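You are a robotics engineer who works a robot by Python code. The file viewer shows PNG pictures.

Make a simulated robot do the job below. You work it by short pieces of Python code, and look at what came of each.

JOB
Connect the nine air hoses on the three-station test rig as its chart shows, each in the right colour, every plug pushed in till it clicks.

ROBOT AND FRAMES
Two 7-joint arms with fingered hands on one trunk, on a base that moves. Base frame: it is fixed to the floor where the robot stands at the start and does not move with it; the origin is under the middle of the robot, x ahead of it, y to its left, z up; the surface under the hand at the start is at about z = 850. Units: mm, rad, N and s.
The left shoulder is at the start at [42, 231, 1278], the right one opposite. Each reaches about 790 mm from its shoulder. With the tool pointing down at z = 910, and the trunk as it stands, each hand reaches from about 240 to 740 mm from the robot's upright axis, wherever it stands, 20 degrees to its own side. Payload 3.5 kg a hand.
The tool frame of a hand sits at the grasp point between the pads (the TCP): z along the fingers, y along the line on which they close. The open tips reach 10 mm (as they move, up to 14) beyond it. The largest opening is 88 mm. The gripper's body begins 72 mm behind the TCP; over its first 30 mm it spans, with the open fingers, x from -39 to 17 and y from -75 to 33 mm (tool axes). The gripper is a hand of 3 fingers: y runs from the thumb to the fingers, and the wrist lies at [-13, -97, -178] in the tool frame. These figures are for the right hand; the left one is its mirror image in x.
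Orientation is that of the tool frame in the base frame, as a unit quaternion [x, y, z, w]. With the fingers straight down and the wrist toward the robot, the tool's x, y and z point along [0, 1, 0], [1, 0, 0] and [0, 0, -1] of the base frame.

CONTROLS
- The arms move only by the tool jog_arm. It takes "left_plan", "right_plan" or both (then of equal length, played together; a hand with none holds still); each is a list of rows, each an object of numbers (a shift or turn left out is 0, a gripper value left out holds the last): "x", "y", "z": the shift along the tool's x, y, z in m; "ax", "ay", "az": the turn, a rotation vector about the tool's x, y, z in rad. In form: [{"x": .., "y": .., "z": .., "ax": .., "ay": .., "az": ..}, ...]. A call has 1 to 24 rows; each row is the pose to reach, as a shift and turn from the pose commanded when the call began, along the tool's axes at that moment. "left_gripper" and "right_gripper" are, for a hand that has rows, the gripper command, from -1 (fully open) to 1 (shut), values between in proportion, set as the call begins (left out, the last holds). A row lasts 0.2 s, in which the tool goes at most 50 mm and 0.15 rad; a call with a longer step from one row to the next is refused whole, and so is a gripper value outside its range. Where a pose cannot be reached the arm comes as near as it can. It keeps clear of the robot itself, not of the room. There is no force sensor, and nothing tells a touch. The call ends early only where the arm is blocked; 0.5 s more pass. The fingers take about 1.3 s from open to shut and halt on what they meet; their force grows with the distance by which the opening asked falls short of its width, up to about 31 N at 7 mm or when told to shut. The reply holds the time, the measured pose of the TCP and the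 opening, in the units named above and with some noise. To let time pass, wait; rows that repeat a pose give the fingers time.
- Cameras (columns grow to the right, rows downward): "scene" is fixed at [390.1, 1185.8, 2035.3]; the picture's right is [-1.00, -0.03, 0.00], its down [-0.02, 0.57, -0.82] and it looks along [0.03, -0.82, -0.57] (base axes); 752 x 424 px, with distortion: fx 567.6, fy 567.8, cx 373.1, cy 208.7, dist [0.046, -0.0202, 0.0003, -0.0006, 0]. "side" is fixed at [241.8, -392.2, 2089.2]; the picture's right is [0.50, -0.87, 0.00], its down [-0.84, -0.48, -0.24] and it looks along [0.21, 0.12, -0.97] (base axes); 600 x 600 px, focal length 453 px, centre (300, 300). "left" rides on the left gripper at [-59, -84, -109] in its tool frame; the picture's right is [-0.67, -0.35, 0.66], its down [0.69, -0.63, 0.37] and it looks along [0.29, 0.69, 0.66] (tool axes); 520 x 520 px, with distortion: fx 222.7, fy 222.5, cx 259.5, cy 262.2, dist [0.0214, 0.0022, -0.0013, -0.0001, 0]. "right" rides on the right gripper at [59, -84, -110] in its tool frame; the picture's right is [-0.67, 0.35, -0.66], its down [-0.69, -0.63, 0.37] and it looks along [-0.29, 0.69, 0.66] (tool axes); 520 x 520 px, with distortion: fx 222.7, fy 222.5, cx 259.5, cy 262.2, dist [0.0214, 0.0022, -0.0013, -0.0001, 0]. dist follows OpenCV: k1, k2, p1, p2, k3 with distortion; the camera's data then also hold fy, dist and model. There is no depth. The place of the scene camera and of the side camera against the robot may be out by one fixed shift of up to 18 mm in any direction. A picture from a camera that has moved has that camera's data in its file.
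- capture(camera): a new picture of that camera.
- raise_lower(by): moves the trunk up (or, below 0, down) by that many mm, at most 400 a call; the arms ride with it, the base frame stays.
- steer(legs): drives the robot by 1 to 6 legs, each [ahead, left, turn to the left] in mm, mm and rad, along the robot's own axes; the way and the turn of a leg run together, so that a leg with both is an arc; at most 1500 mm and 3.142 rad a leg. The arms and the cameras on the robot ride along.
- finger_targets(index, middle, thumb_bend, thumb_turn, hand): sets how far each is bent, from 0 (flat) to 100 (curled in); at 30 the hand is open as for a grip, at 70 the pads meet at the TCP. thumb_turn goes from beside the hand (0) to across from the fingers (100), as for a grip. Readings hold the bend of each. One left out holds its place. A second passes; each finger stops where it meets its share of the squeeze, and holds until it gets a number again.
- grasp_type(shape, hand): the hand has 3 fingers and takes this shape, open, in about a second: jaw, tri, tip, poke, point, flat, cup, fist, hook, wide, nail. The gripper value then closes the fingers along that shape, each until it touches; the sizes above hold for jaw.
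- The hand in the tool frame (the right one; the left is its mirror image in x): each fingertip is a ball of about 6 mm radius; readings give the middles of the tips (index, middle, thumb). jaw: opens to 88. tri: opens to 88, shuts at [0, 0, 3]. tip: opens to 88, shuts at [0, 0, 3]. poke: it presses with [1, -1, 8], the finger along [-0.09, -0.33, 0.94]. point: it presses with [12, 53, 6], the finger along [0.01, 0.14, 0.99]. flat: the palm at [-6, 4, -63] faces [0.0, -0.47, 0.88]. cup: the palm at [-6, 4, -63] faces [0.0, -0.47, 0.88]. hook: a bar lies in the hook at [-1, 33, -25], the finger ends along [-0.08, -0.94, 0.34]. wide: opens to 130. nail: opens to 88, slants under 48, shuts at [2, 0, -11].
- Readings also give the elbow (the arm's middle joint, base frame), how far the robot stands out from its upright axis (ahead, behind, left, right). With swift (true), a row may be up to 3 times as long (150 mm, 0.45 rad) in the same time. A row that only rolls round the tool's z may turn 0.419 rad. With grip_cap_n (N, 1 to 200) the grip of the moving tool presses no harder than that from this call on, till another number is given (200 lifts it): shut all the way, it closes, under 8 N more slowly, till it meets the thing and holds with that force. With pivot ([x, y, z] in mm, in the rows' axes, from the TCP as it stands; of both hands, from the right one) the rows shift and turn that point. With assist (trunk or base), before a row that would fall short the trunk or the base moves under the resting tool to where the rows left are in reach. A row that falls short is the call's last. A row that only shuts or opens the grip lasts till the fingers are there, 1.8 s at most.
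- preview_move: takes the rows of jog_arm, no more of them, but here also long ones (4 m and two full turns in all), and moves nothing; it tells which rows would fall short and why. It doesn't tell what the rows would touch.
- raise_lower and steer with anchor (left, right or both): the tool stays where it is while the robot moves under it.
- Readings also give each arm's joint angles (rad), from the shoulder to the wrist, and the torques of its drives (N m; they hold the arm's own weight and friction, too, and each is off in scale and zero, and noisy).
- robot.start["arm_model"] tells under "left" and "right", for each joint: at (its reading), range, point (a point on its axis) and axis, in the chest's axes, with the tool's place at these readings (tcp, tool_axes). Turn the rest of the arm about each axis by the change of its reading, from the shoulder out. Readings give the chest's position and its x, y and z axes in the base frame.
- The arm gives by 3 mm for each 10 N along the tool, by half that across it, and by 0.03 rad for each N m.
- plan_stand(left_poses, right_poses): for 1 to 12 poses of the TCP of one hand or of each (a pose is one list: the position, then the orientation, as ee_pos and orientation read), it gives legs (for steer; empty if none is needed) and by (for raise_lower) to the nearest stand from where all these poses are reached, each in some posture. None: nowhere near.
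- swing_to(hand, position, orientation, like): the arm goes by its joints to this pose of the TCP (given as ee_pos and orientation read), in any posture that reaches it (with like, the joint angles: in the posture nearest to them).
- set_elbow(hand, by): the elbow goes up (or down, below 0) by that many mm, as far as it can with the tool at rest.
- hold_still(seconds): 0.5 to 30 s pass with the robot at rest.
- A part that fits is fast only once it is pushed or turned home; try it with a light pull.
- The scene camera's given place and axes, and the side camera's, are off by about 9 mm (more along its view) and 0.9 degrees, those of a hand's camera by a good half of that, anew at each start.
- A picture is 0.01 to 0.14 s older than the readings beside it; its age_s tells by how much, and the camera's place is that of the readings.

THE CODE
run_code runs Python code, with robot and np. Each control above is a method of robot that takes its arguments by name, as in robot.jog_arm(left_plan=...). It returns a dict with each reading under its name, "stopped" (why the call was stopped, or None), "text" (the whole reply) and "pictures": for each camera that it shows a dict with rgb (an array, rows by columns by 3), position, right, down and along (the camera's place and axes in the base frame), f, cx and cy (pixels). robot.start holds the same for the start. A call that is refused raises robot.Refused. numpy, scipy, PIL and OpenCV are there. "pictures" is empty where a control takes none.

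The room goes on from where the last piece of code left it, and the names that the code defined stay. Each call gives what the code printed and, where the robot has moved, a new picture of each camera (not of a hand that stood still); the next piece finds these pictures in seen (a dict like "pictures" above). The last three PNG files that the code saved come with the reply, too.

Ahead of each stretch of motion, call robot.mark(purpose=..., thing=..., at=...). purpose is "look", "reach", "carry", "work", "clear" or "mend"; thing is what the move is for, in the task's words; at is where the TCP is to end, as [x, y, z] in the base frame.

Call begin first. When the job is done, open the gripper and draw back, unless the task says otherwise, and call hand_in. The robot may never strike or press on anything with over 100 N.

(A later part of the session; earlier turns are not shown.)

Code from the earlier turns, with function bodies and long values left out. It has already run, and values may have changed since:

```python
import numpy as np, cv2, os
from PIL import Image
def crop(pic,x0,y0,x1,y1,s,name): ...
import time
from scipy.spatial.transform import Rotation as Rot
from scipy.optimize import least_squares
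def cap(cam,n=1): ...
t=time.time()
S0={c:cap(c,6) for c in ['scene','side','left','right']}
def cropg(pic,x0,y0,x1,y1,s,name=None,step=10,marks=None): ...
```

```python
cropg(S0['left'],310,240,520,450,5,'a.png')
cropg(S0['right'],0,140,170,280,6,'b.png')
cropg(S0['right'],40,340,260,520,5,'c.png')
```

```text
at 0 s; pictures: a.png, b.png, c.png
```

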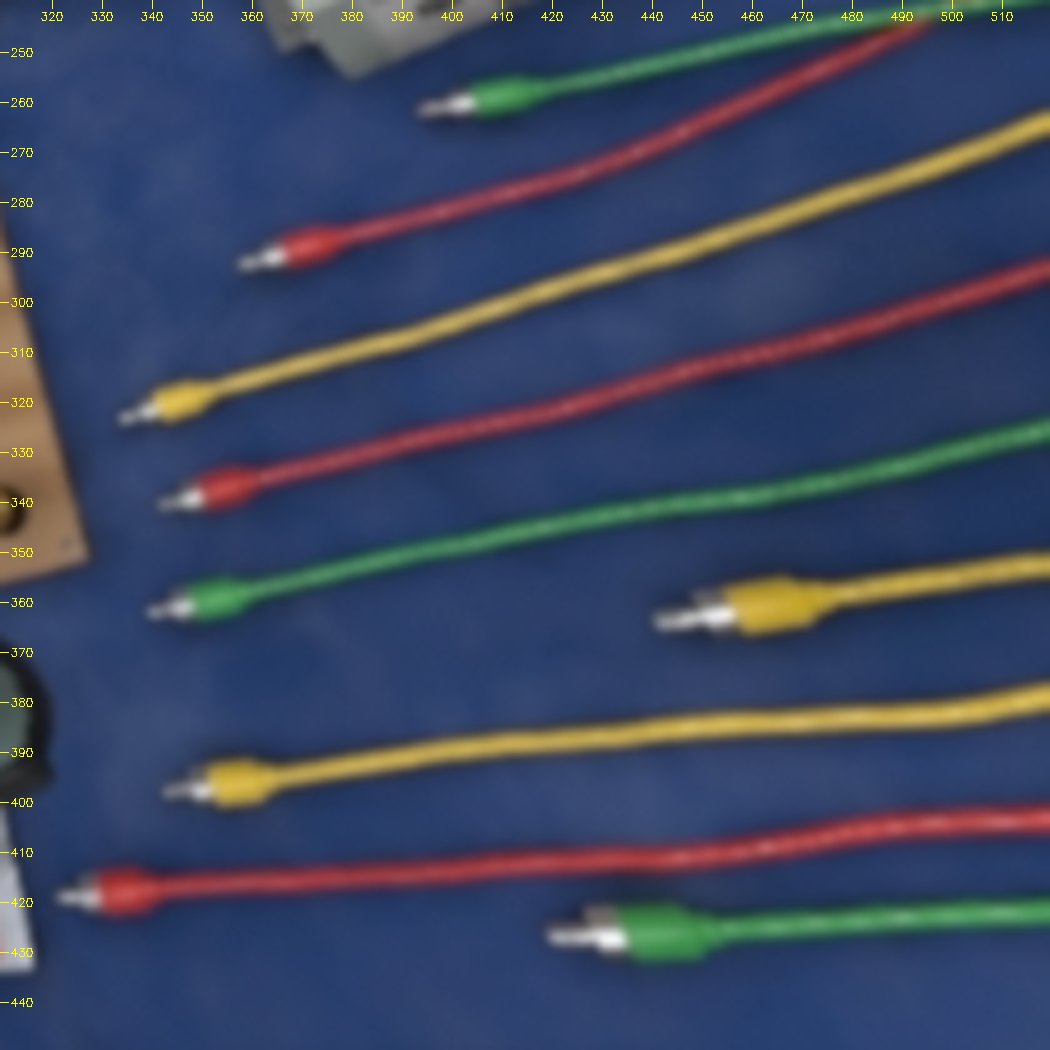

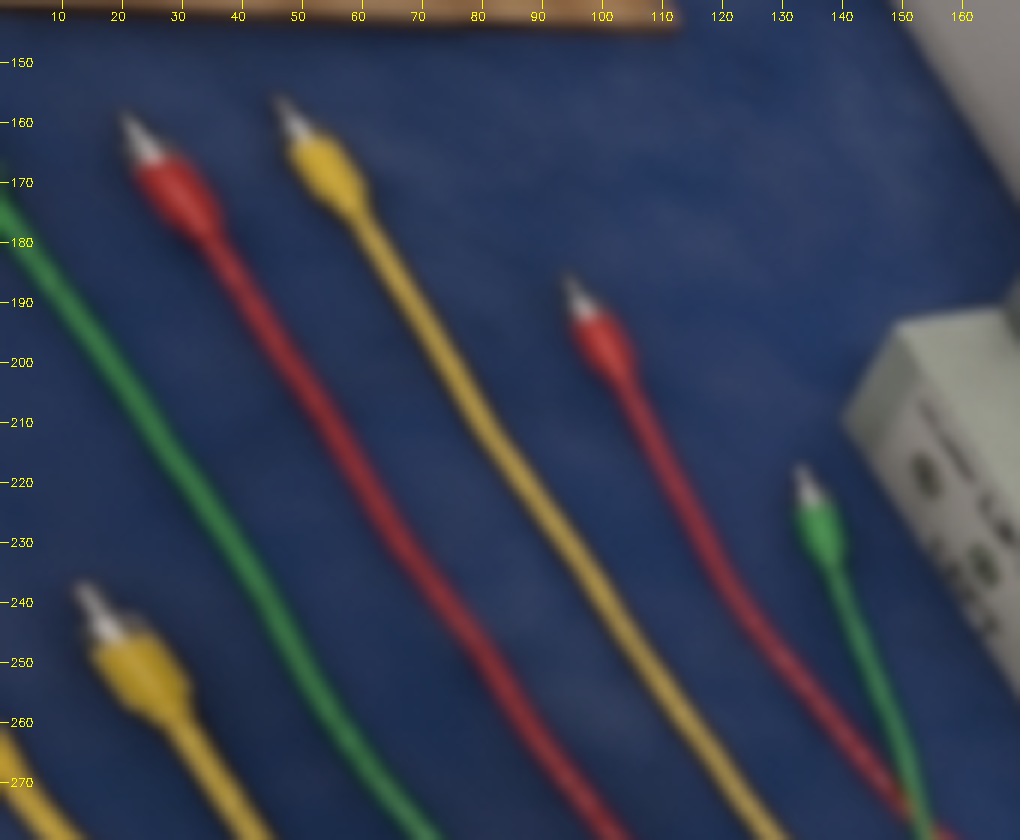

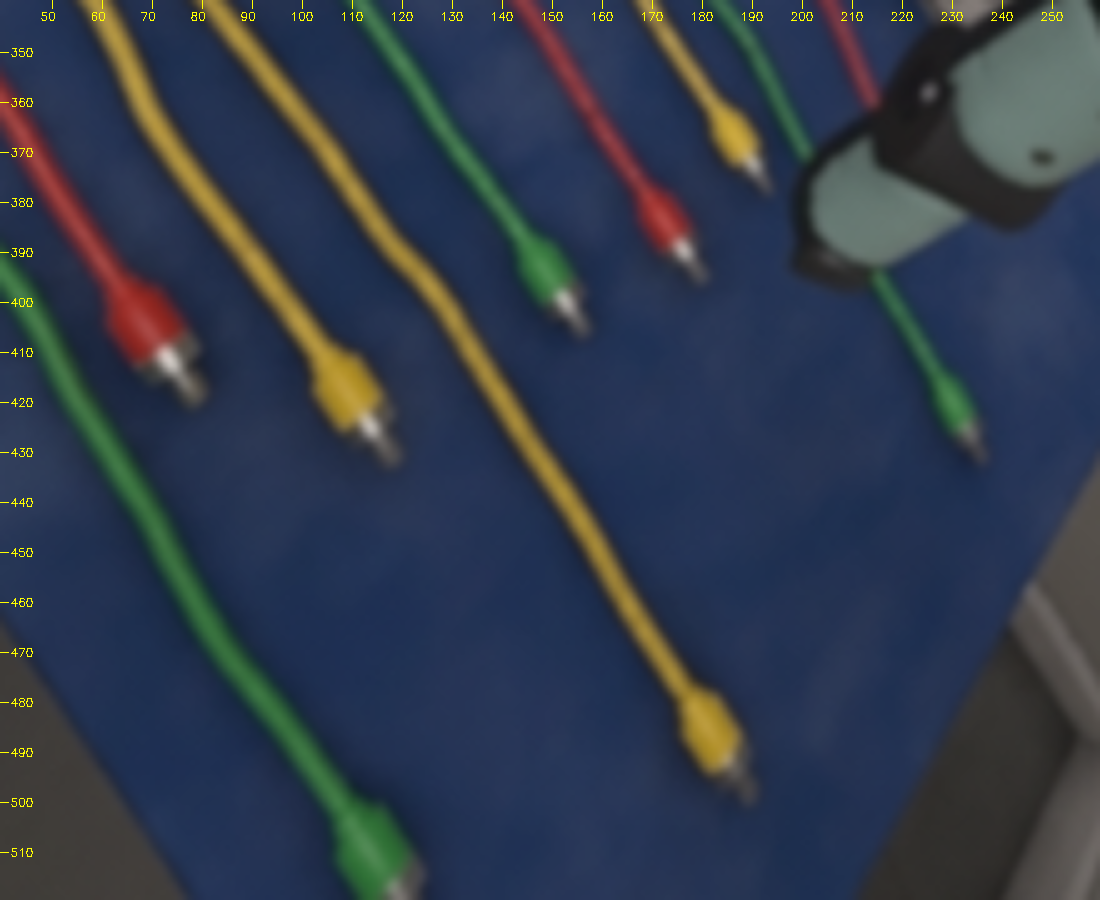

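```python
def camRT(p,corr=None):
    R=np.stack([p['right'],p['down'],p['along']],1)
    U,_,Vt=np.linalg.svd(R); R=U@Vt
    t=np.array(p['position'],float)
    if corr is not None:
        t=t+R@corr[:3]; R=R@Rot.from_rotvec(corr[3:]).as_matrix()
    return R,t
def Kd(p):
    K=np.array([[p['f'],0,p['cx']],[0,p.get('fy',p['f']),p['cy']],[0,0,1.]])
    return K,np.array(p.get('dist',np.zeros(5)),float)
def projc(p,Xc):
    K,d=Kd(p); x=Xc[...,0]/Xc[...,2]; y=Xc[...,1]/Xc[...,2]; r2=x*x+y*y
    k=1+d[0]*r2+d[1]*r2*r2+d[4]*r2**3
    xd=x*k+2*d[2]*x*y+d[3]*(r2+2*x*x); yd=y*k+d[2]*(r2+2*y*y)+2*d[3]*x*y
    return np.stack([K[0,0]*xd+K[0,2],K[1,1]*yd+K[1,2]],-1)
def proj(p,X,corr=None):
    R,t=camRT(p,corr); return projc(p,(np.asarray(X,float)-t)@R)
def rayc(p,uv):
    K,d=Kd(p); n=cv2.undistortPointsIter(np.array(uv,float).reshape(-1,1,2),K,d,None,None,(3,50,1e-9)).reshape(-1,2)
    v=np.c_[n,np.ones(len(n))]; v/=np.linalg.norm(v,axis=1,keepdims=True); return v
def ray(p,uv,corr=None):
    R,t=camRT(p,corr); v=rayc(p,uv)@R.T
    return t,(v[0] if np.ndim(uv)==1 else v)
def hitz(p,uv,z,corr=None):
    t,v=ray(p,uv,corr); s=(z-t[2])/v[...,2]; return t+v*np.asarray(s)[...,None]
def tri(rays):
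    A=np.zeros((3,3));b=np.zeros(3)
    for t,v in rays:
        M=np.eye(3)-np.outer(v,v);A+=M;b+=M@t
    return np.linalg.solve(A,b)
obs={
'left':dict(A=(361,180.3),B=(396.5,157.3),C=(439.5,129.5),D=(492.6,95),L1=(397.7,240),L2=(420.8,229.3),L3=(446.4,217.8),M1=(493,196.7),
  g1l=(410.5,258.6),r1l=(371,288.7),y1l=(345.7,319.6),r2l=(354.7,337.1),g2l=(353,359.3),y2l=(464,360.5),y3l=(357,396.1),r3l=(334.5,417.6),g3l=(442,426)),
'right':dict(A=(192.3,161),B=(207,184.3),C=(221.2,207.3),D=(235.3,230),E=(249.2,252.3),F=(262.9,274.3),G=(276.2,295.8),L1=(153.8,219.2),L2=(163.5,234),L3=(173.2,249),M1=(187.7,271.4),M2=(197,286),M3=(206.3,300.3),R1=(220.3,322.3),R2=(229.2,336.3),
  g1l=(136.2,227.7),r1l=(99.8,196.7),y1l=(54.2,168.2),r2l=(29.8,172.3),y2l=(23.7,252.5),r3r=(68.8,404.3),y3r=(108.8,417.8),g2r=(148.7,393.3),r2r=(172.3,383.8),y1r=(186.5,366.3),g1r=(230.2,420.3),y2r=(181.7,485.7)),
'scene':dict(A=(298,197.7),B=(306.5,188.3),C=(314.3,179.5),D=(321.8,171.2),E=(329,163),F=(335.8,155.5),L1=(304.5,260),L2=(311.3,251),L3=(317.7,243),M1=(326.7,230.7),M2=(332.5,222.8),M3=(338.2,215.2),R1=(346.3,204.5),R2=(351.5,197.7),R3=(356.3,191),
  g1l=(318,268.5),r1l=(314,291.7),y1l=(317.5,314.5),r2l=(333,316.8),g2l=(344.6,325.5),y2l=(380.6,286.5),y3l=(365.8,336.3),r3l=(368.8,357.2),g3l=(400.3,310.3),
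  r1r=(375.1,197.8),g1r=(394.4,186.2),y1r=(383.2,211.7),r2r=(395.4,213.2),g2r=(406.3,218.4),y3r=(423.9,225),r3r=(427.8,237.2)),
'side':dict(A=(324.4,205.6),B=(340.4,222.4),C=(356.9,239.6),D=(373.9,257.4),E=(390.9,275.4),F=(408.4,293.6),G=(426.1,312.1),H=(444.4,331.1),I=(462.6,350.1),
  g1l=(308.3,254.9),r1l=(275.6,238.2),y1l=(243,227.6),r2l=(232,239.1),g2l=(215.6,244.1),y2l=(246.8,301.4),y3l=(191.7,255.3),r3l=(167.8,246.1),g3l=(203.7,301.6),
  g1r=(430,423.6),r1r=(414,384),y1r=(377.2,376.2),r2r=(365.7,389),g2r=(348,395.8),y2r=(386.6,461.6),g3r=(340.5,462))}
cams=list(obs)
names=sorted({n for c in obs for n in obs[c] if sum(n in obs[k] for k in obs)>=2})
X0={n:tri([ray(S0[c],obs[c][n]) for c in cams if n in obs[c]]) for n in names}
sig={'left':(3,0.006),'right':(3,0.006),'scene':(10,0.012),'side':(10,0.012)}
def res(x):
    r=[];C=x[:24].reshape(4,6);X=x[24:].reshape(-1,3)
    for i,c in enumerate(cams):
        ns=[n for n in names if n in obs[c]]
        r.append(((proj(S0[c],X[[names.index(n) for n in ns]],C[i])-np.array([obs[c][n] for n in ns]))/0.35).ravel())
        r.append(C[i,:3]/sig[c][0]); r.append(C[i,3:]/sig[c][1])
    zz=np.array([X[j,2] for j,n in enumerate(names) if len(n)==3]); r.append((zz-zz.mean())/0.5)
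    zz=np.array([X[j,2] for j,n in enumerate(names) if len(n)==1]); r.append((zz-zz.mean())/0.3)
    return np.concatenate(r)
s=least_squares(res,np.r_[np.zeros(24),np.array([X0[n] for n in names]).ravel()],loss='soft_l1')
CC={c:s.x[6*i:6*i+6] for i,c in enumerate(cams)}; XX={n:s.x[24+3*j:27+3*j] for j,n in enumerate(names)}
print(np.sqrt(np.mean(s.fun**2)))
for c in CC: print(c,CC[c][:3],CC[c][3:]*1000)
for n in names: print(n,XX[n],X0[n])
```

```text
0.4735595362727469
left [-2.048  1.362  3.789] [-12.321  -2.835   0.358]
right [ 3.677  3.51  -1.76 ] [-2.353  0.222  7.931]
scene [1.088 4.071 4.928] [15.099 -4.272  9.814]
side [ 0.106 -3.406  4.439] [-19.351   5.946  -1.347]
A [ 662.12  -222.494 1121.227] [ 667.537 -216.595 1113.272]
B [ 644.287 -274.602 1121.301] [ 648.342 -269.008 1114.578]
C [ 626.379 -326.933 1121.299] [ 629.693 -321.364 1115.143]
D [ 608.553 -379.401 1121.249] [ 611.142 -373.847 1115.433]
E [ 590.296 -431.717 1121.284] [ 596.98  -422.584 1108.065]
F [ 572.482 -484.    1121.252] [ 579.13  -475.798 1107.25 ]
G [ 554.66  -535.822 1121.245] [ 564.004 -528.801 1117.041]
L1 [ 661.798 -224.267  883.224] [ 665.701 -224.135  864.863]
L2 [ 645.769 -269.777  884.281] [ 649.431 -270.585  865.668]
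L3 [ 630.851 -315.583  882.338] [ 634.141 -317.46   863.487]
M1 [ 606.942 -386.471  881.726] [ 610.326 -389.785  862.276]
M2 [ 591.112 -432.393  882.238] [ 593.039 -427.642  860.222]
M3 [ 574.917 -477.937  883.453] [ 577.121 -474.604  860.433]
R1 [ 550.953 -548.653  882.659] [ 553.623 -547.969  857.826]
R2 [ 534.678 -593.241  883.844] [ 537.6   -594.54   857.741]
g1l [ 619.245 -211.808  859.001] [ 625.193 -204.919  846.718]
g1r [ 374.524 -716.813  858.856] [ 379.326 -711.236  839.363]
g2l [516.157  35.66  858.875] [521.598  47.035 844.849]
g2r [ 331.834 -496.018  858.897] [ 335.389 -488.334  839.031]
g3l [357.704 -27.616 858.928] [359.962 -16.752 845.426]
r1l [ 619.297 -103.214  858.897] [625.592 -95.152 844.679]
r1r [ 446.839 -634.451  858.759] [ 451.728 -621.642  835.106]
r2l [552.614   1.515 858.812] [558.279  12.219 844.128]
r2r [ 370.145 -529.526  858.877] [ 374.679 -522.146  838.782]
r3l [443.31  148.969 858.781] [447.587 162.97  845.786]
r3r [ 260.731 -384.9    858.874] [ 256.36  -385.317  829.303]
y1l [597.949  -6.472 858.922] [604.47    3.686 844.724]
y1r [ 415.82  -538.877  858.819] [ 420.924 -531.652  838.368]
y2l [ 417.361 -131.277  858.715] [ 420.59  -122.885  843.068]
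y2r [ 235.257 -662.262  858.943] [ 244.464 -635.724  902.807]
y3l [454.205  75.603 858.906] [458.515  88.05  845.438]
y3r [ 269.778 -457.164  858.843] [ 266.393 -461.775  825.627]
at 0 s; pictures: none, as the robot has not moved
```

```python
up=np.array([XX[k] for k in 'ABCDEFG'])
du=np.linalg.svd(up-up.mean(0))[2][0]; du[2]=0; du/=np.linalg.norm(du)
if du[1]>0: du=-du
dn=np.array([-du[1],du[0],0.]); O=XX['E'].copy(); O[2]=0
print('du',du,'dn',dn,'yaw',np.arctan2(dn[1],dn[0]))
# rig frame: n (into rig), l (left = -u), z
def W(n,u,z): return O+np.multiply.outer(n,dn)+np.multiply.outer(u,du)+np.multiply.outer(z,[0,0,1.])
def RG(X): X=np.asarray(X,float)-O; return np.stack([X@dn,X@du,X[...,2]],-1)
for n in names: print(n,RG(XX[n]))
print('robot',RG([0,0,0]))
def ortho(p,corr,f,a0,a1,b0,b1,s):
    A,B=np.meshgrid(np.arange(a0,a1,1/s),np.arange(b0,b1,-1/s))
    X=f(A,B); uv=proj(p,X,corr).astype(np.float32)
    R,t=camRT(p,corr); uv[((X-t)@R)[...,2]<10]=-100
    return cv2.remap(p['rgb'],uv[...,0],uv[...,1],cv2.INTER_CUBIC)
def grid(im,a0,a1,b0,b1,s,step=50):
    im=im.copy()
    for a in range(int(np.ceil(a0/step))*step,int(a1),step):
        X=int(round((a-a0)*s)); cv2.line(im,(X,0),(X,10),(255,255,0),1); cv2.putText(im,str(a),(X-12,22),0,0.38,(255,255,0),1)
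    for b in range(int(np.ceil(b1/step))*step,int(b0),step):
        Y=int(round((b0-b)*s)); cv2.line(im,(0,Y),(10,Y),(255,255,0),1); cv2.putText(im,str(b),(12,Y+4),0,0.38,(255,255,0),1)
    return im
def top(p,corr,z=855,box=(-700,600,200,-700),s=1,step=50):
    return grid(ortho(p,corr,lambda A,B:W(B,A,z+0*A),*box,s),*box,s,step)
def face(p,corr,n=0,box=(-320,320,1230,830),s=2,step=50):
    return grid(ortho(p,corr,lambda A,B:W(n+0*A,A,B),*box,s),*box,s,step)
Image.fromarray(top(S0['side'],CC['side'])).save('a.png')
Image.fromarray(top(S0['scene'],CC['scene'])).save('b.png')
Image.fromarray(np.vstack([face(S0['right'],CC['right']),face(S0['side'],CC['side'])])).save('c.png')
for nm,uv,z in [('basefl',(182,346),100),('basefr',(243,385),100),('shelfpost',(427,524),0),('shelfpost',(427,524),900)]:
    print(nm,hitz(S0['side'],uv,z,CC['side']))
```

```text
du [-0.324 -0.946  0.   ] dn [ 0.946 -0.324  0.   ] yaw -0.33046698185882145
A [   0.048 -221.208 1121.227]
B [   0.088 -166.132 1121.301]
C [   0.129 -110.822 1121.299]
D [   0.293  -55.409 1121.249]
E [   0.       0.    1121.284]
F [   0.115   55.234 1121.252]
G [   0.073  110.035 1121.245]
L1 [   0.318 -219.426  883.224]
L2 [  -0.076 -171.177  884.281]
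L3 [   0.677 -123.009  882.338]
M1 [  1.064 -48.199 881.726]
M2 [  0.991   0.375 882.238]
M3 [  0.45   48.709 883.453]
R1 [  0.729 123.375 882.659]
R2 [ -0.197 170.831 883.844]
g1l [ -43.975 -217.403  859.001]
g1r [-111.588  339.685  858.856]
g2l [-221.785 -418.03   858.875]
g2r [-223.612  144.689  858.897]
g3l [-351.132 -306.763  858.928]
r1l [ -79.163 -320.138  858.897]
r1r [-69.911 238.314 858.759]
r2l [-176.221 -397.562  858.812]
r2r [-176.501  163.952  858.877]
r3l [-327.457 -501.57   858.781]
r3r [-326.924   62.656  858.874]
y1l [-130.747 -404.718  858.922]
y1r [-130.264  157.977  858.819]
y2l [-261.066 -228.069  858.715]
y2r [-261.02   333.276  858.943]
y3l [-293.345 -435.709  858.906]
y3r [-294.918  128.073  858.843]
robot [-698.441 -216.815    0.   ]
basefl [209.999 172.759 100.   ]
basefr [ 199.399 -147.331  100.   ]
shelfpost [   89.879 -1116.43      0.   ]
shelfpost [ 157.097 -803.02   900.   ]
at 0 s; pictures: a.png, b.png, c.png
```

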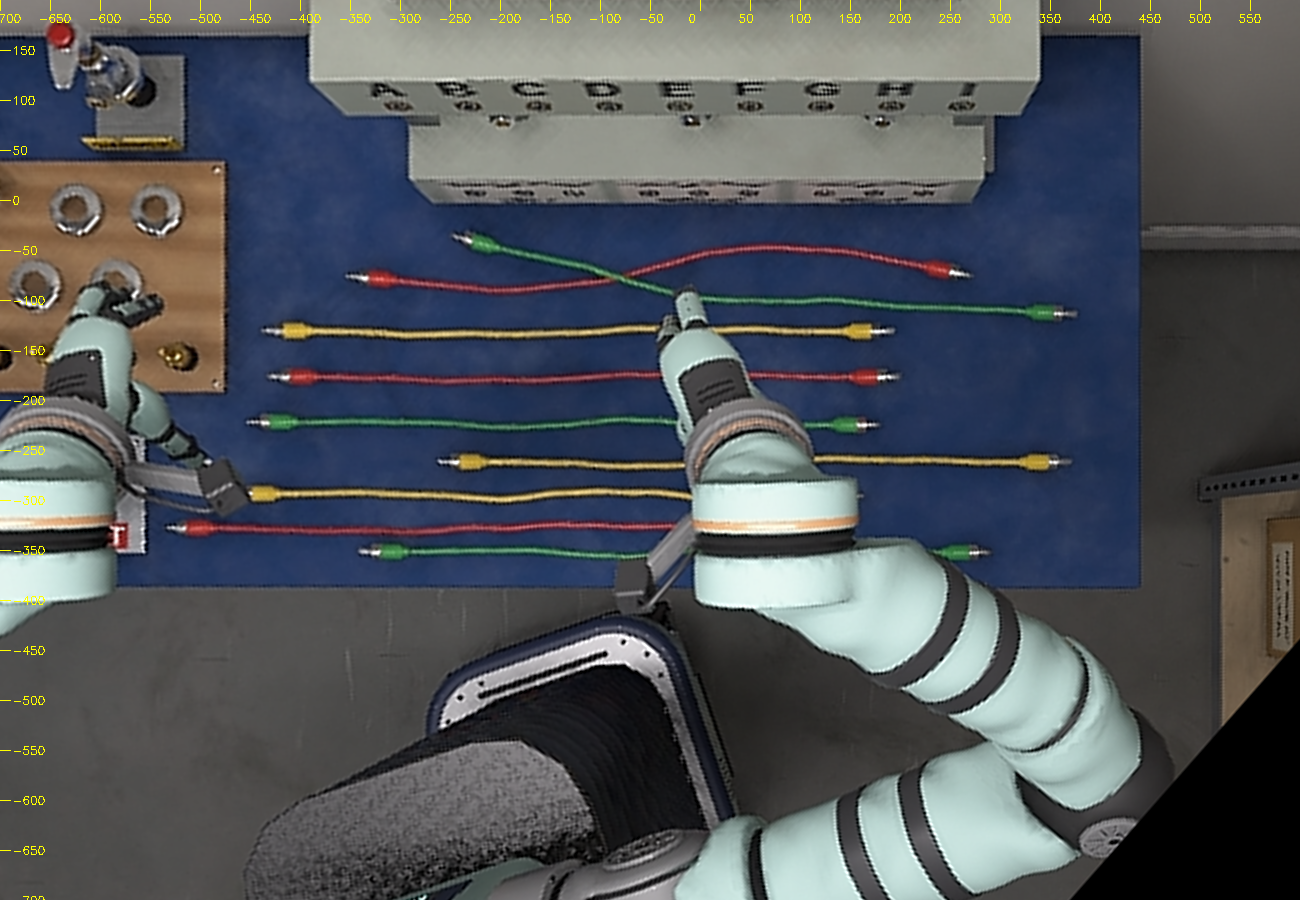

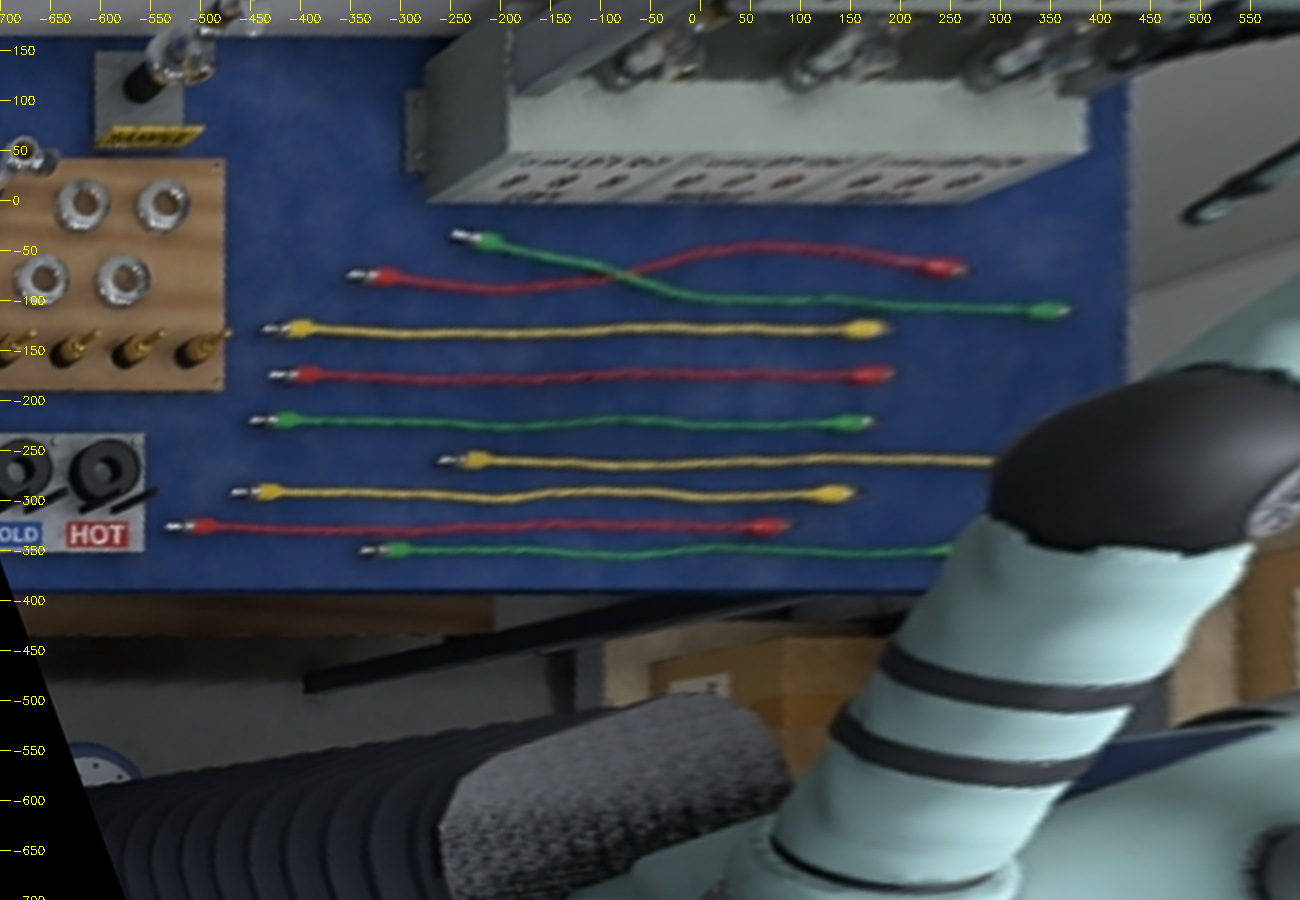

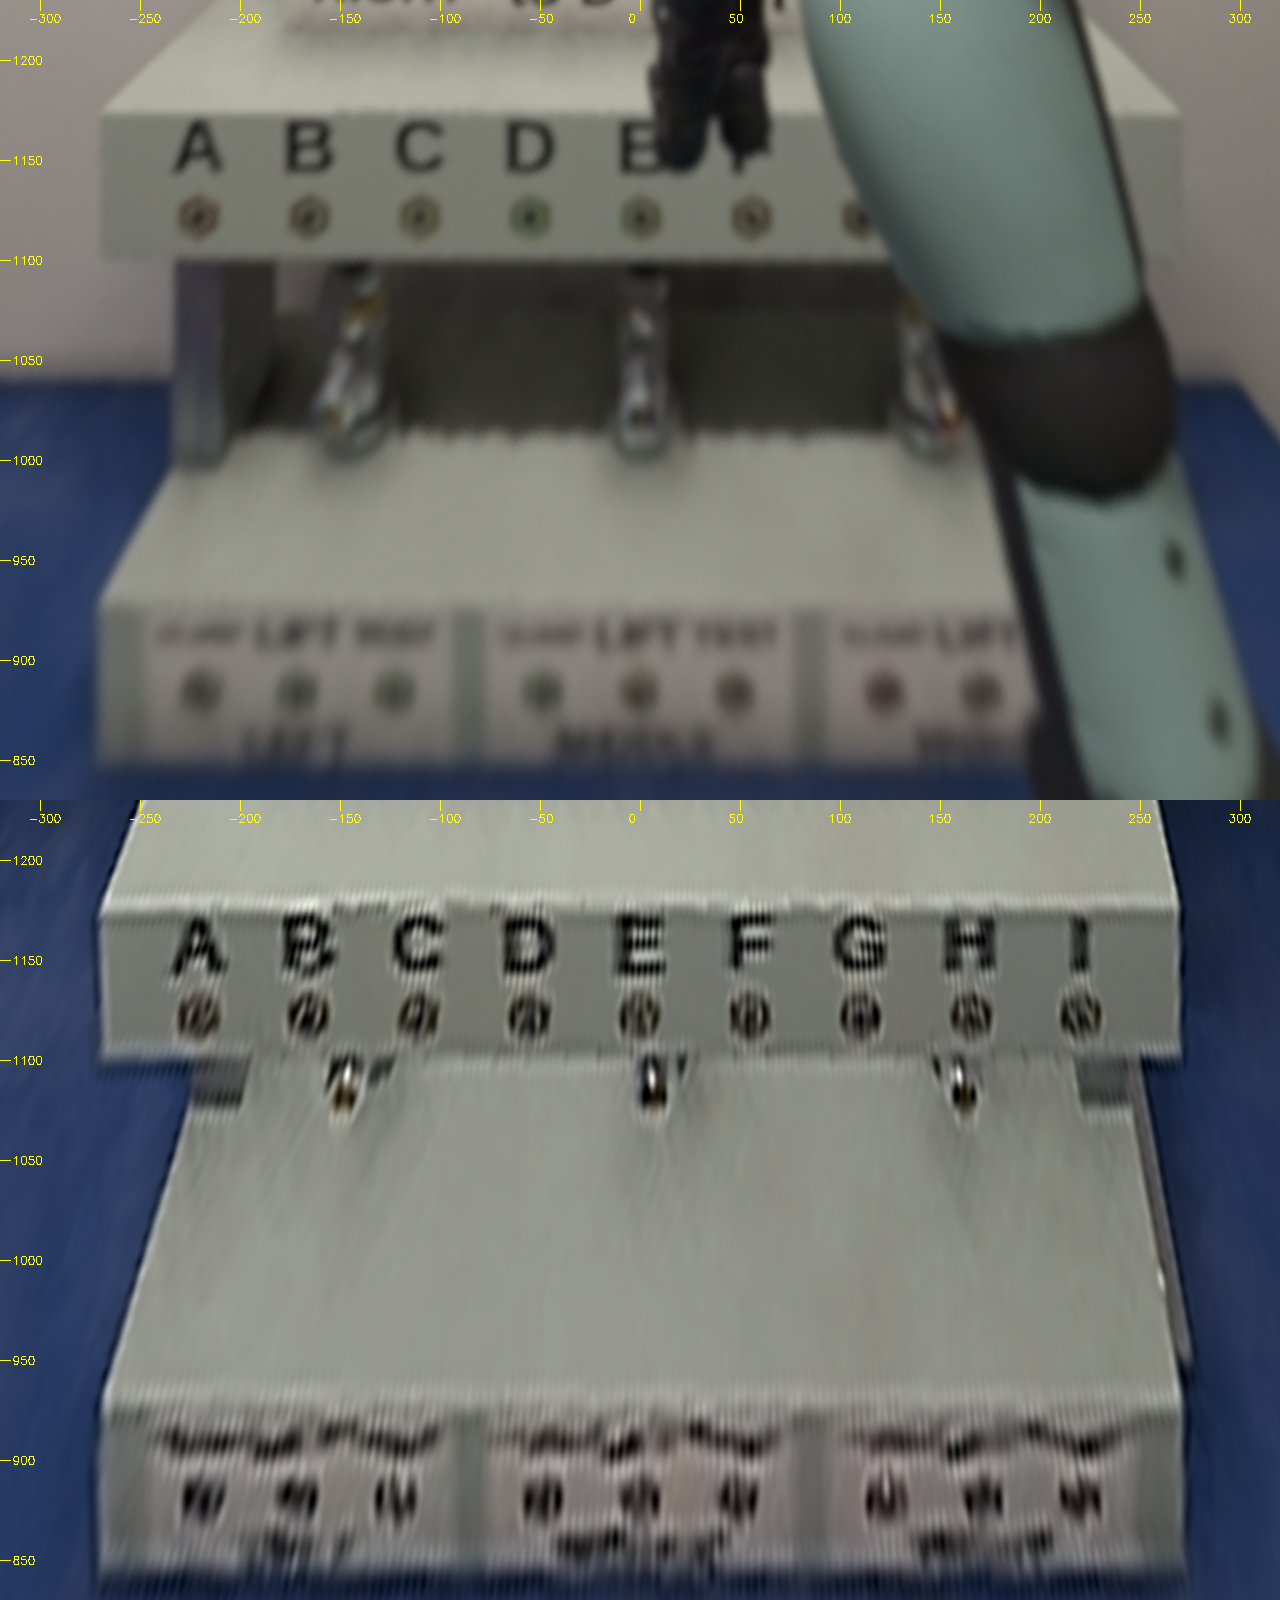

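```python
AM=robot.start['arm_model']
ST=dict(robot.start)
UP=np.array([0,0,1.])
PORT={k:(u,1121.3) for k,u in zip('ABCDEFGHI',np.arange(-4,5)*55.25)}
PORT.update({k:(u,883.0) for k,u in zip(['L1','L2','L3','M1','M2','M3','R1','R2','R3'],[-219.3,-171.2,-123.1,-48.1,0,48.1,123.1,171.2,219.3])})
SG={'right':-1,'left':1}   # plug points along SG*x of the tool
def gripR(hand,a,t=20,roll=0):
    # tool orientation for plug axis a (unit, world), tilt t, roll>0 lowers the wrist side
    a=np.array(a,float);a/=np.linalg.norm(a); d=-UP+(UP@a)*a; d/=np.linalg.norm(d)
    t=np.radians(t); z=d*np.cos(t)+a*np.sin(t); x=SG[hand]*(a*np.cos(t)-d*np.sin(t)); y=np.cross(z,x)
    R=np.stack([x,y,z],1)
    return Rot.from_rotvec(a*np.radians(roll)*(-SG[hand])).as_matrix()@R
def pose(p,R): return list(map(float,p))+list(map(float,Rot.from_matrix(R).as_quat()))
for h,a in(('right',du),('left',-du)):
    for roll in (0,10): print(h,roll,RG(O+gripR(h,a,20,roll)@np.array([13*SG[h],-97,-178])))
def ins(h,k,t=20,roll=0,back=20): return pose(W(-back,*PORT[k]),gripR(h,dn,t,roll))
def pick(h,n,t=20): return pose(XX[n],gripR(h,du*(1 if h=='right' else -1),t))
def show(r):
    print({k:v for k,v in r.items() if k not in('pictures',)})
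show(robot.plan_stand(left_poses=[pick('left','g1l'),ins('left','M3')],right_poses=[pick('right','g1r'),ins('right','F')]))
show(robot.plan_stand(left_poses=[pick('left','g1l'),pick('left','y1l'),ins('left','M3'),ins('left','L1'),ins('left','A'),ins('left','D')],right_poses=[pick('right','g1r'),pick('right','r3r'),ins('right','F'),ins('right','C'),ins('right','R3'),ins('right','M2'),ins('right','I')]))
print(robot.start['text'])
```

```text
right 0 [-97.    -48.664 171.712]
right 10 [-125.344  -48.664  152.259]
left 0 [-97.     48.664 171.712]
left 10 [-125.344   48.664  152.259]
{'stopped': None, 'text': 'legs: [[75.0, -225.0, 0.0], [0.0, 0.0, -0.262]]\nby: -100.0', 'legs': [[75.0, -225.0, 0.0], [0.0, 0.0, -0.262]], 'by': -100.0}
{'stopped': None, 'text': 'legs: None\nby: None', 'legs': None, 'by': None}
clock: 0.0
left_ee_pos: [459.1, -71.4, 1324.6]
left_orientation: [0.707, 0.707, -0.001, -0.001]
left_width: 87.6
left_shape: jaw
left_bend: [30.0, 30.0, 30.0, 97.0]
left_fingertips: [[-5.0, 49.5, 1.7], [9.4, 50.0, 3.1], [-0.3, -50.0, 0.8]]
left_joint angles: [2.187, 0.529, -1.309, 1.412, 2.147, -1.922, 1.983]
left_joint torques: [10.71, 4.47, 6.54, -3.12, -0.29, -0.03, 0.02]
left_elbow: [291.7, 220.0, 1452.8]
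right_ee_pos: [342.3, -380.5, 1329.8]
right_orientation: [0.707, 0.708, 0.0, 0.0]
right_width: 87.5
right_shape: jaw
right_bend: [30.0, 30.0, 30.0, 97.0]
right_fingertips: [[5.6, 49.7, 1.2], [-8.9, 50.2, 2.8], [-0.5, -49.9, 1.0]]
right_joint angles: [0.066, 1.829, 0.759, 1.974, 2.433, -1.951, 1.222]
right_joint torques: [6.33, 8.48, 5.11, -2.54, -0.01, -0.01, -0.04]
right_elbow: [50.8, -526.9, 1345.1]
trunk travel left (down, up): [-325.0, 130.0]
robot x, y, heading: [0.2, 3.8, 0.004]
stands out: [523.0, 230.0, 299.0, 599.0]
chest position: [-13.0, -2.0, 1249.8]
chest axes: [[0.9989, 0.0001, -0.0479], [0.0, 1.0, 0.0017], [0.0479, -0.0017, 0.9989]]
at 0 s; pictures: scene, side
```

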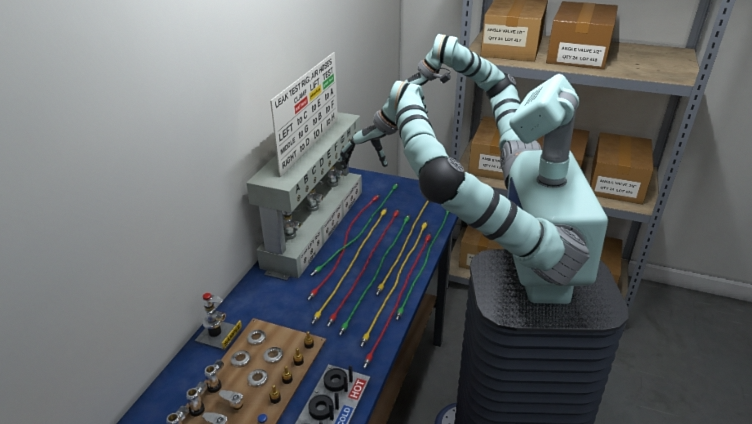

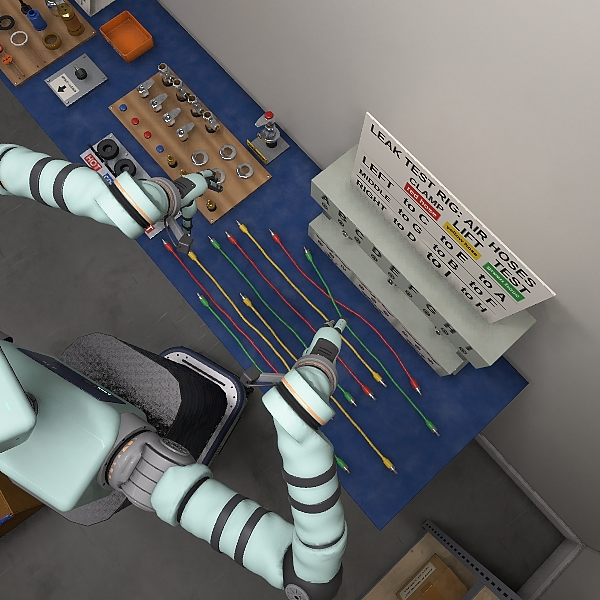

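```python
def fk(h,q,pts=False):
    m=AM[h]; P=np.array(m['point'],float); A=np.array(m['axis'],float); A/=np.linalg.norm(A,axis=1,keepdims=True)
    R=np.eye(3);t=np.zeros(3); Ps=[];As=[]
    for i in range(7):
        Ps.append(R@P[i]+t);As.append(R@A[i])
        Ri=Rot.from_rotvec(A[i]*(q[i]-m['at'][i])).as_matrix()
        t=t+R@(P[i]-Ri@P[i]); R=R@Ri
    Rt=R@np.array(m['tool_axes']).T; p=R@np.array(m['tcp'])+t
    return (p,Rt,np.array(Ps),np.array(As)) if pts else (p,Rt)
def chest(r):
    R=np.array(r['chest axes']).T; U,_,Vt=np.linalg.svd(R); return np.array(r['chest position'],float),U@Vt
def ik(h,p,R,ch,q0,iters=60):
    cp,cR=ch; p=cR.T@(p-cp); R=cR.T@R; q=np.array(q0,float); rg=np.array(AM[h]['range'])
    for it in range(iters):
        pp,RR,Ps,As=fk(h,q,True)
        e=np.r_[(p-pp)/300,Rot.from_matrix(R@RR.T).as_rotvec()]
        if np.linalg.norm(e)<1e-4: break
        J=np.vstack([np.cross(As,pp-Ps).T/300,As.T])
        dq=J.T@np.linalg.solve(J@J.T+1e-3*np.eye(6),e); dq*=min(1,0.3/np.abs(dq).max())
        q=np.clip(q+dq,rg[:,0]+0.03,rg[:,1]-0.03)
    return q,np.linalg.norm(e[:3])*300,np.linalg.norm(e[3:])
cp,cR=chest(ST)
for h in('left','right'):
    p,R,Ps,As=fk(h,ST[h+'_joint angles'],True); print(h,cR@p+cp,ST[h+'_ee_pos']); print((Ps@cR.T+cp)); print('tool-frame pts',(Ps-p)@R,As@R)
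def stand(n,u,dz,dyaw=0):
    yaw=np.arctan2(dn[1],dn[0])+dyaw; Rz=Rot.from_rotvec([0,0,yaw]).as_matrix()
    return W(n,u,0)+Rz@np.array([-13,-5,1249.8+dz]),Rz@Rot.from_rotvec([0,0.048,0]).as_matrix()
def P2(ps): return np.array(ps[:3]),Rot.from_quat(ps[3:]).as_matrix()
for dz in(-100,-170):
  ch=stand(-650,0,dz); print('dz',dz)
  for h,lst in(('left',['L1','L3','M2','M3','R1','R2','A','D','F','H']),('right',['R3','R1','M2','M1','L3','I','E','C'])):
    q=ST['right_joint angles']
    if h=='left': q=np.array(ST['left_joint angles'])
    for k in lst:
        qq,e1,e2=ik(h,*P2(ins(h,k)),ch,q,200); print(h,k,qq,round(e1,1),round(e2,2))
```

```text
left [ 457.342  -68.754 1326.813] [459.1, -71.4, 1324.6]
[[  24.793  173.202 1249.087]
 [  42.404  231.249 1278.385]
 [ 116.604  235.894 1329.649]
 [ 290.718  217.663 1450.528]
 [ 328.72   134.213 1478.583]
 [ 360.055  -55.834 1504.416]
 [ 393.288  -55.941 1460.57 ]]
tool-frame pts [[ 242.118 -432.679   76.564]
 [ 300.128 -414.998   47.233]
 [ 304.7   -340.691   -3.885]
 [ 286.297 -166.33  -124.388]
 [ 202.808 -128.286 -152.265]
 [  12.723  -96.934 -177.806]
 [  12.663  -63.787 -133.895]] [[-0.955 -0.014  0.296]
 [-0.242 -0.54  -0.806]
 [-0.05  -0.823  0.566]
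 [-0.017  0.567  0.823]
 [ 0.978 -0.161  0.131]
 [ 0.347 -0.935  0.078]
 [-0.    -0.602 -0.799]]
right [ 341.498 -378.492 1331.591] [342.3, -380.5, 1329.8]
[[  24.725 -172.799 1249.102]
 [  26.117 -240.199 1249.12 ]
 [  27.432 -327.553 1272.18 ]
 [  51.018 -525.832 1345.445]
 [ 118.681 -498.746 1407.766]
 [ 244.7   -391.206 1509.48 ]
 [ 277.758 -391.207 1465.486]]
tool-frame pts [[ 205.979 -316.582   82.507]
 [ 138.577 -315.243   82.525]
 [  51.208 -314.006   59.512]
 [-147.133 -290.605  -13.655]
 [-120.134 -222.945  -76.019]
 [ -12.748  -96.881 -177.845]
 [ -12.748  -63.805 -133.864]] [[-0.956  0.013 -0.295]
 [-0.019 -1.     0.017]
 [-0.967  0.014 -0.255]
 [ 0.171 -0.703 -0.69 ]
 [ 0.553  0.648 -0.524]
 [-0.296  0.951 -0.09 ]
 [ 0.     0.602  0.799]]
dz -100
left L1 [ 1.115  0.749 -0.882  0.898  2.186 -1.278 -1.209] 0.0 0.0
left L3 [ 1.174  0.619 -0.954  0.957  2.04  -1.155 -1.041] 0.0 0.0
left M2 [ 1.29   0.347 -1.01   0.792  1.905 -1.065 -0.924] 0.0 0.0
left M3 [ 1.353  0.193 -0.998  0.612  1.886 -1.047 -0.951] 0.0 0.0
left R1 [ 1.419 -0.041 -0.914  0.365  1.786 -1.01  -0.985] 23.0 0.01
left R2 [ 1.495 -0.188 -1.085  0.149  2.026 -0.947 -1.086] 55.0 0.02
left A [ 1.467  0.82  -0.695  0.864  2.31  -1.798 -0.765] 0.0 0.0
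left D [ 1.569  0.542 -0.753  0.879  2.091 -1.614 -0.586] 0.0 0.0
left F [ 1.731  0.24  -0.761  0.54   1.98  -1.515 -0.64 ] 0.0 0.0
left H [ 1.78   0.006 -0.653  0.424  1.729 -1.408 -0.588] 36.6 0.02
right R3 [-1.122  2.536  1.176  1.188  2.832 -0.728 -1.664] 299.0 0.57
right R1 [-1.122  2.536  1.159  1.286  2.832 -0.546 -1.566] 317.7 0.56
right M2 [-1.122  2.536  1.122  1.38   2.832 -0.314 -1.429] 372.7 0.64
right M1 [-1.122  2.536  1.094  1.414  2.832 -0.216 -1.375] 402.1 0.71
right L3 [-1.122  2.536  1.097  1.47   2.142 -0.096 -0.635] 456.7 0.81
right I [-1.122  2.536  1.482  0.832  2.832 -1.406 -1.124] 203.6 0.37
right E [-1.122  2.536  1.4    1.12   2.732 -0.962 -0.851] 298.9 0.53
right C [-1.122  2.536  1.482  1.211  2.46  -0.848 -0.557] 386.1 0.67
dz -170
left L1 [ 1.185  0.81  -0.822  0.984  2.196 -1.405 -1.043] 0.0 0.0
left L3 [ 1.244  0.672 -0.881  1.04   2.048 -1.296 -0.881] 0.0 0.0
left M2 [ 1.362  0.407 -0.941  0.893  1.904 -1.205 -0.764] 0.0 0.0
left M3 [ 1.423  0.267 -0.943  0.744  1.872 -1.178 -0.773] 0.0 0.0
left R1 [ 1.567 -0.027 -0.871  0.309  1.857 -1.132 -0.926] 8.5 0.0
left R2 [ 1.645 -0.2   -0.764  0.069  1.783 -1.076 -1.016] 38.5 0.02
left A [ 1.66   0.759 -0.668  0.627  2.356 -1.984 -0.719] 0.0 0.0
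left D [ 1.742  0.487 -0.697  0.651  2.151 -1.771 -0.579] 0.0 0.0
left F [ 1.994  0.105 -0.013  0.065  1.389 -1.652 -0.794] 9.2 0.02
left H [ 1.889 -0.012 -0.302  0.365  1.473 -1.563 -0.531] 45.2 0.07
right R3 [-1.122  2.536  1.226  1.102  2.832 -0.909 -1.503] 252.1 0.48
right R1 [-1.122  2.536  1.195  1.211  2.832 -0.719 -1.405] 273.1 0.48
right M2 [-1.122  2.536  1.144  1.317  2.832 -0.479 -1.264] 334.0 0.59
right M1 [-1.122  2.536  1.135  1.356  2.768 -0.388 -1.159] 366.7 0.66
right L3 [-1.122  2.536  1.203  1.41   2.319 -0.315 -0.691] 425.8 0.75
right I [-1.122  2.536  1.645  0.676  2.832 -1.643 -0.965] 219.8 0.39
right E [-1.122  2.536  1.545  1.007  2.704 -1.186 -0.707] 309.3 0.54
right C [-1.09   2.536  1.57   1.107  2.522 -1.039 -0.497] 392.5 0.68
at 0 s; pictures: none, as the robot has not moved
```

```python
YAW=np.arctan2(dn[1],dn[0])
def upd(r):
    global ST
    for k,v in r.items():
        if k not in('pictures',): ST[k]=v
    if r.get('stopped'): print('STOPPED:',r['stopped'])
    return r
def meas(h,r=None):
    r=r or ST
    return np.array(r[h+'_ee_pos'],float),Rot.from_quat(r[h+'_orientation']).as_matrix()
def leg_to(n,u,yaw=None):
    x,y,th=ST['robot x, y, heading']; yaw=YAW if yaw is None else yaw
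    D=W(n,u,0)[:2]-np.array([x,y]); d=yaw-th; a=-(th+d/2)
    v=np.array([[np.cos(a),-np.sin(a)],[np.sin(a),np.cos(a)]])@D/np.sinc(d/2/np.pi)
    return [float(v[0]),float(v[1]),float(d)]
ST['robot x, y, heading']=[0,0,0]
lg=leg_to(-655,40); print(lg)
robot.mark(purpose='reach',thing='green hose',at=[float(v) for v in XX['g1r']])
r=upd(robot.steer(legs=[lg])); print(r['text'])
r=upd(robot.raise_lower(by=-100)); print(r['text'])
print(RG(list(ST['robot x, y, heading'][:2])+[0]))
```

```text
[0.6110140531601702, -261.65135764296093, -0.33046698185882145]
clock: 2.4
left_ee_pos: [365.6, -477.5, 1324.8]
left_orientation: [0.814, 0.581, 0.002, -0.001]
left_width: 87.6
left_shape: jaw
left_bend: [30.0, 30.0, 30.0, 97.0]
left_fingertips: [[-5.0, 49.5, 1.7], [9.4, 50.0, 3.1], [-0.3, -50.0, 0.8]]
left_joint angles: [2.187, 0.527, -1.309, 1.41, 2.149, -1.923, 1.983]
left_joint torques: [10.32, 4.46, 6.91, -3.09, -0.43, 0.06, -0.03]
left_elbow: [300.8, -142.7, 1450.4]
right_ee_pos: [156.5, -731.1, 1328.6]
right_orientation: [0.814, 0.58, 0.001, -0.003]
right_width: 87.6
right_shape: jaw
right_bend: [30.0, 30.0, 30.0, 97.0]
right_fingertips: [[5.6, 49.7, 1.2], [-8.9, 50.2, 2.8], [-0.5, -49.9, 1.0]]
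right_joint angles: [0.066, 1.827, 0.759, 1.972, 2.433, -1.951, 1.22]
right_joint torques: [6.58, 8.81, 4.88, -2.32, 0.08, 0.01, -0.01]
right_elbow: [-166.1, -772.4, 1343.8]
trunk travel left (down, up): [-325.0, 130.0]
robot x, y, heading: [-42.3, -259.6, -0.327]
stands out: [522.0, 249.0, 296.0, 602.0]
chest position: [-56.3, -256.7, 1250.4]
chest axes: [[0.9443, -0.3256, -0.0477], [0.3261, 0.9453, 0.0041], [0.0437, -0.0194, 0.9989]]
clock: 4.2
left_ee_pos: [367.3, -471.7, 1226.1]
left_orientation: [0.814, 0.581, 0.002, -0.001]
left_width: 87.6
left_shape: jaw
left_bend: [30.0, 30.0, 30.0, 97.0]
left_fingertips: [[-5.0, 49.5, 1.7], [9.4, 50.0, 3.1], [-0.3, -50.0, 0.8]]
left_joint angles: [2.452, 0.599, -1.501, 1.506, 2.257, -1.773, 1.977]
left_joint torques: [9.65, 3.55, 5.45, -4.45, -0.52, 0.05, -0.12]
left_elbow: [302.2, -141.5, 1385.1]
right_ee_pos: [156.6, -727.5, 1230.6]
right_orientation: [0.814, 0.581, 0.002, -0.001]
right_width: 87.6
right_shape: jaw
right_bend: [30.0, 30.0, 30.0, 97.0]
right_fingertips: [[5.6, 49.7, 1.2], [-8.9, 50.2, 2.8], [-0.5, -49.9, 1.0]]
right_joint angles: [0.075, 1.747, 0.979, 2.023, 2.552, -2.171, 1.379]
right_joint torques: [4.99, 8.27, 4.36, -2.34, -0.05, -0.01, -0.07]
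right_elbow: [-139.4, -786.4, 1218.0]
trunk travel left (down, up): [-225.0, 230.0]
robot x, y, heading: [-42.1, -259.4, -0.327]
stands out: [521.0, 249.0, 298.0, 602.0]
chest position: [-27.9, -262.3, 1148.5]
chest axes: [[0.9359, -0.3224, -0.1418], [0.3259, 0.9454, 0.0015], [0.1336, -0.0476, 0.9899]]
[-654.092   42.21     0.   ]
at 4 s; pictures: scene, right, left, side
```

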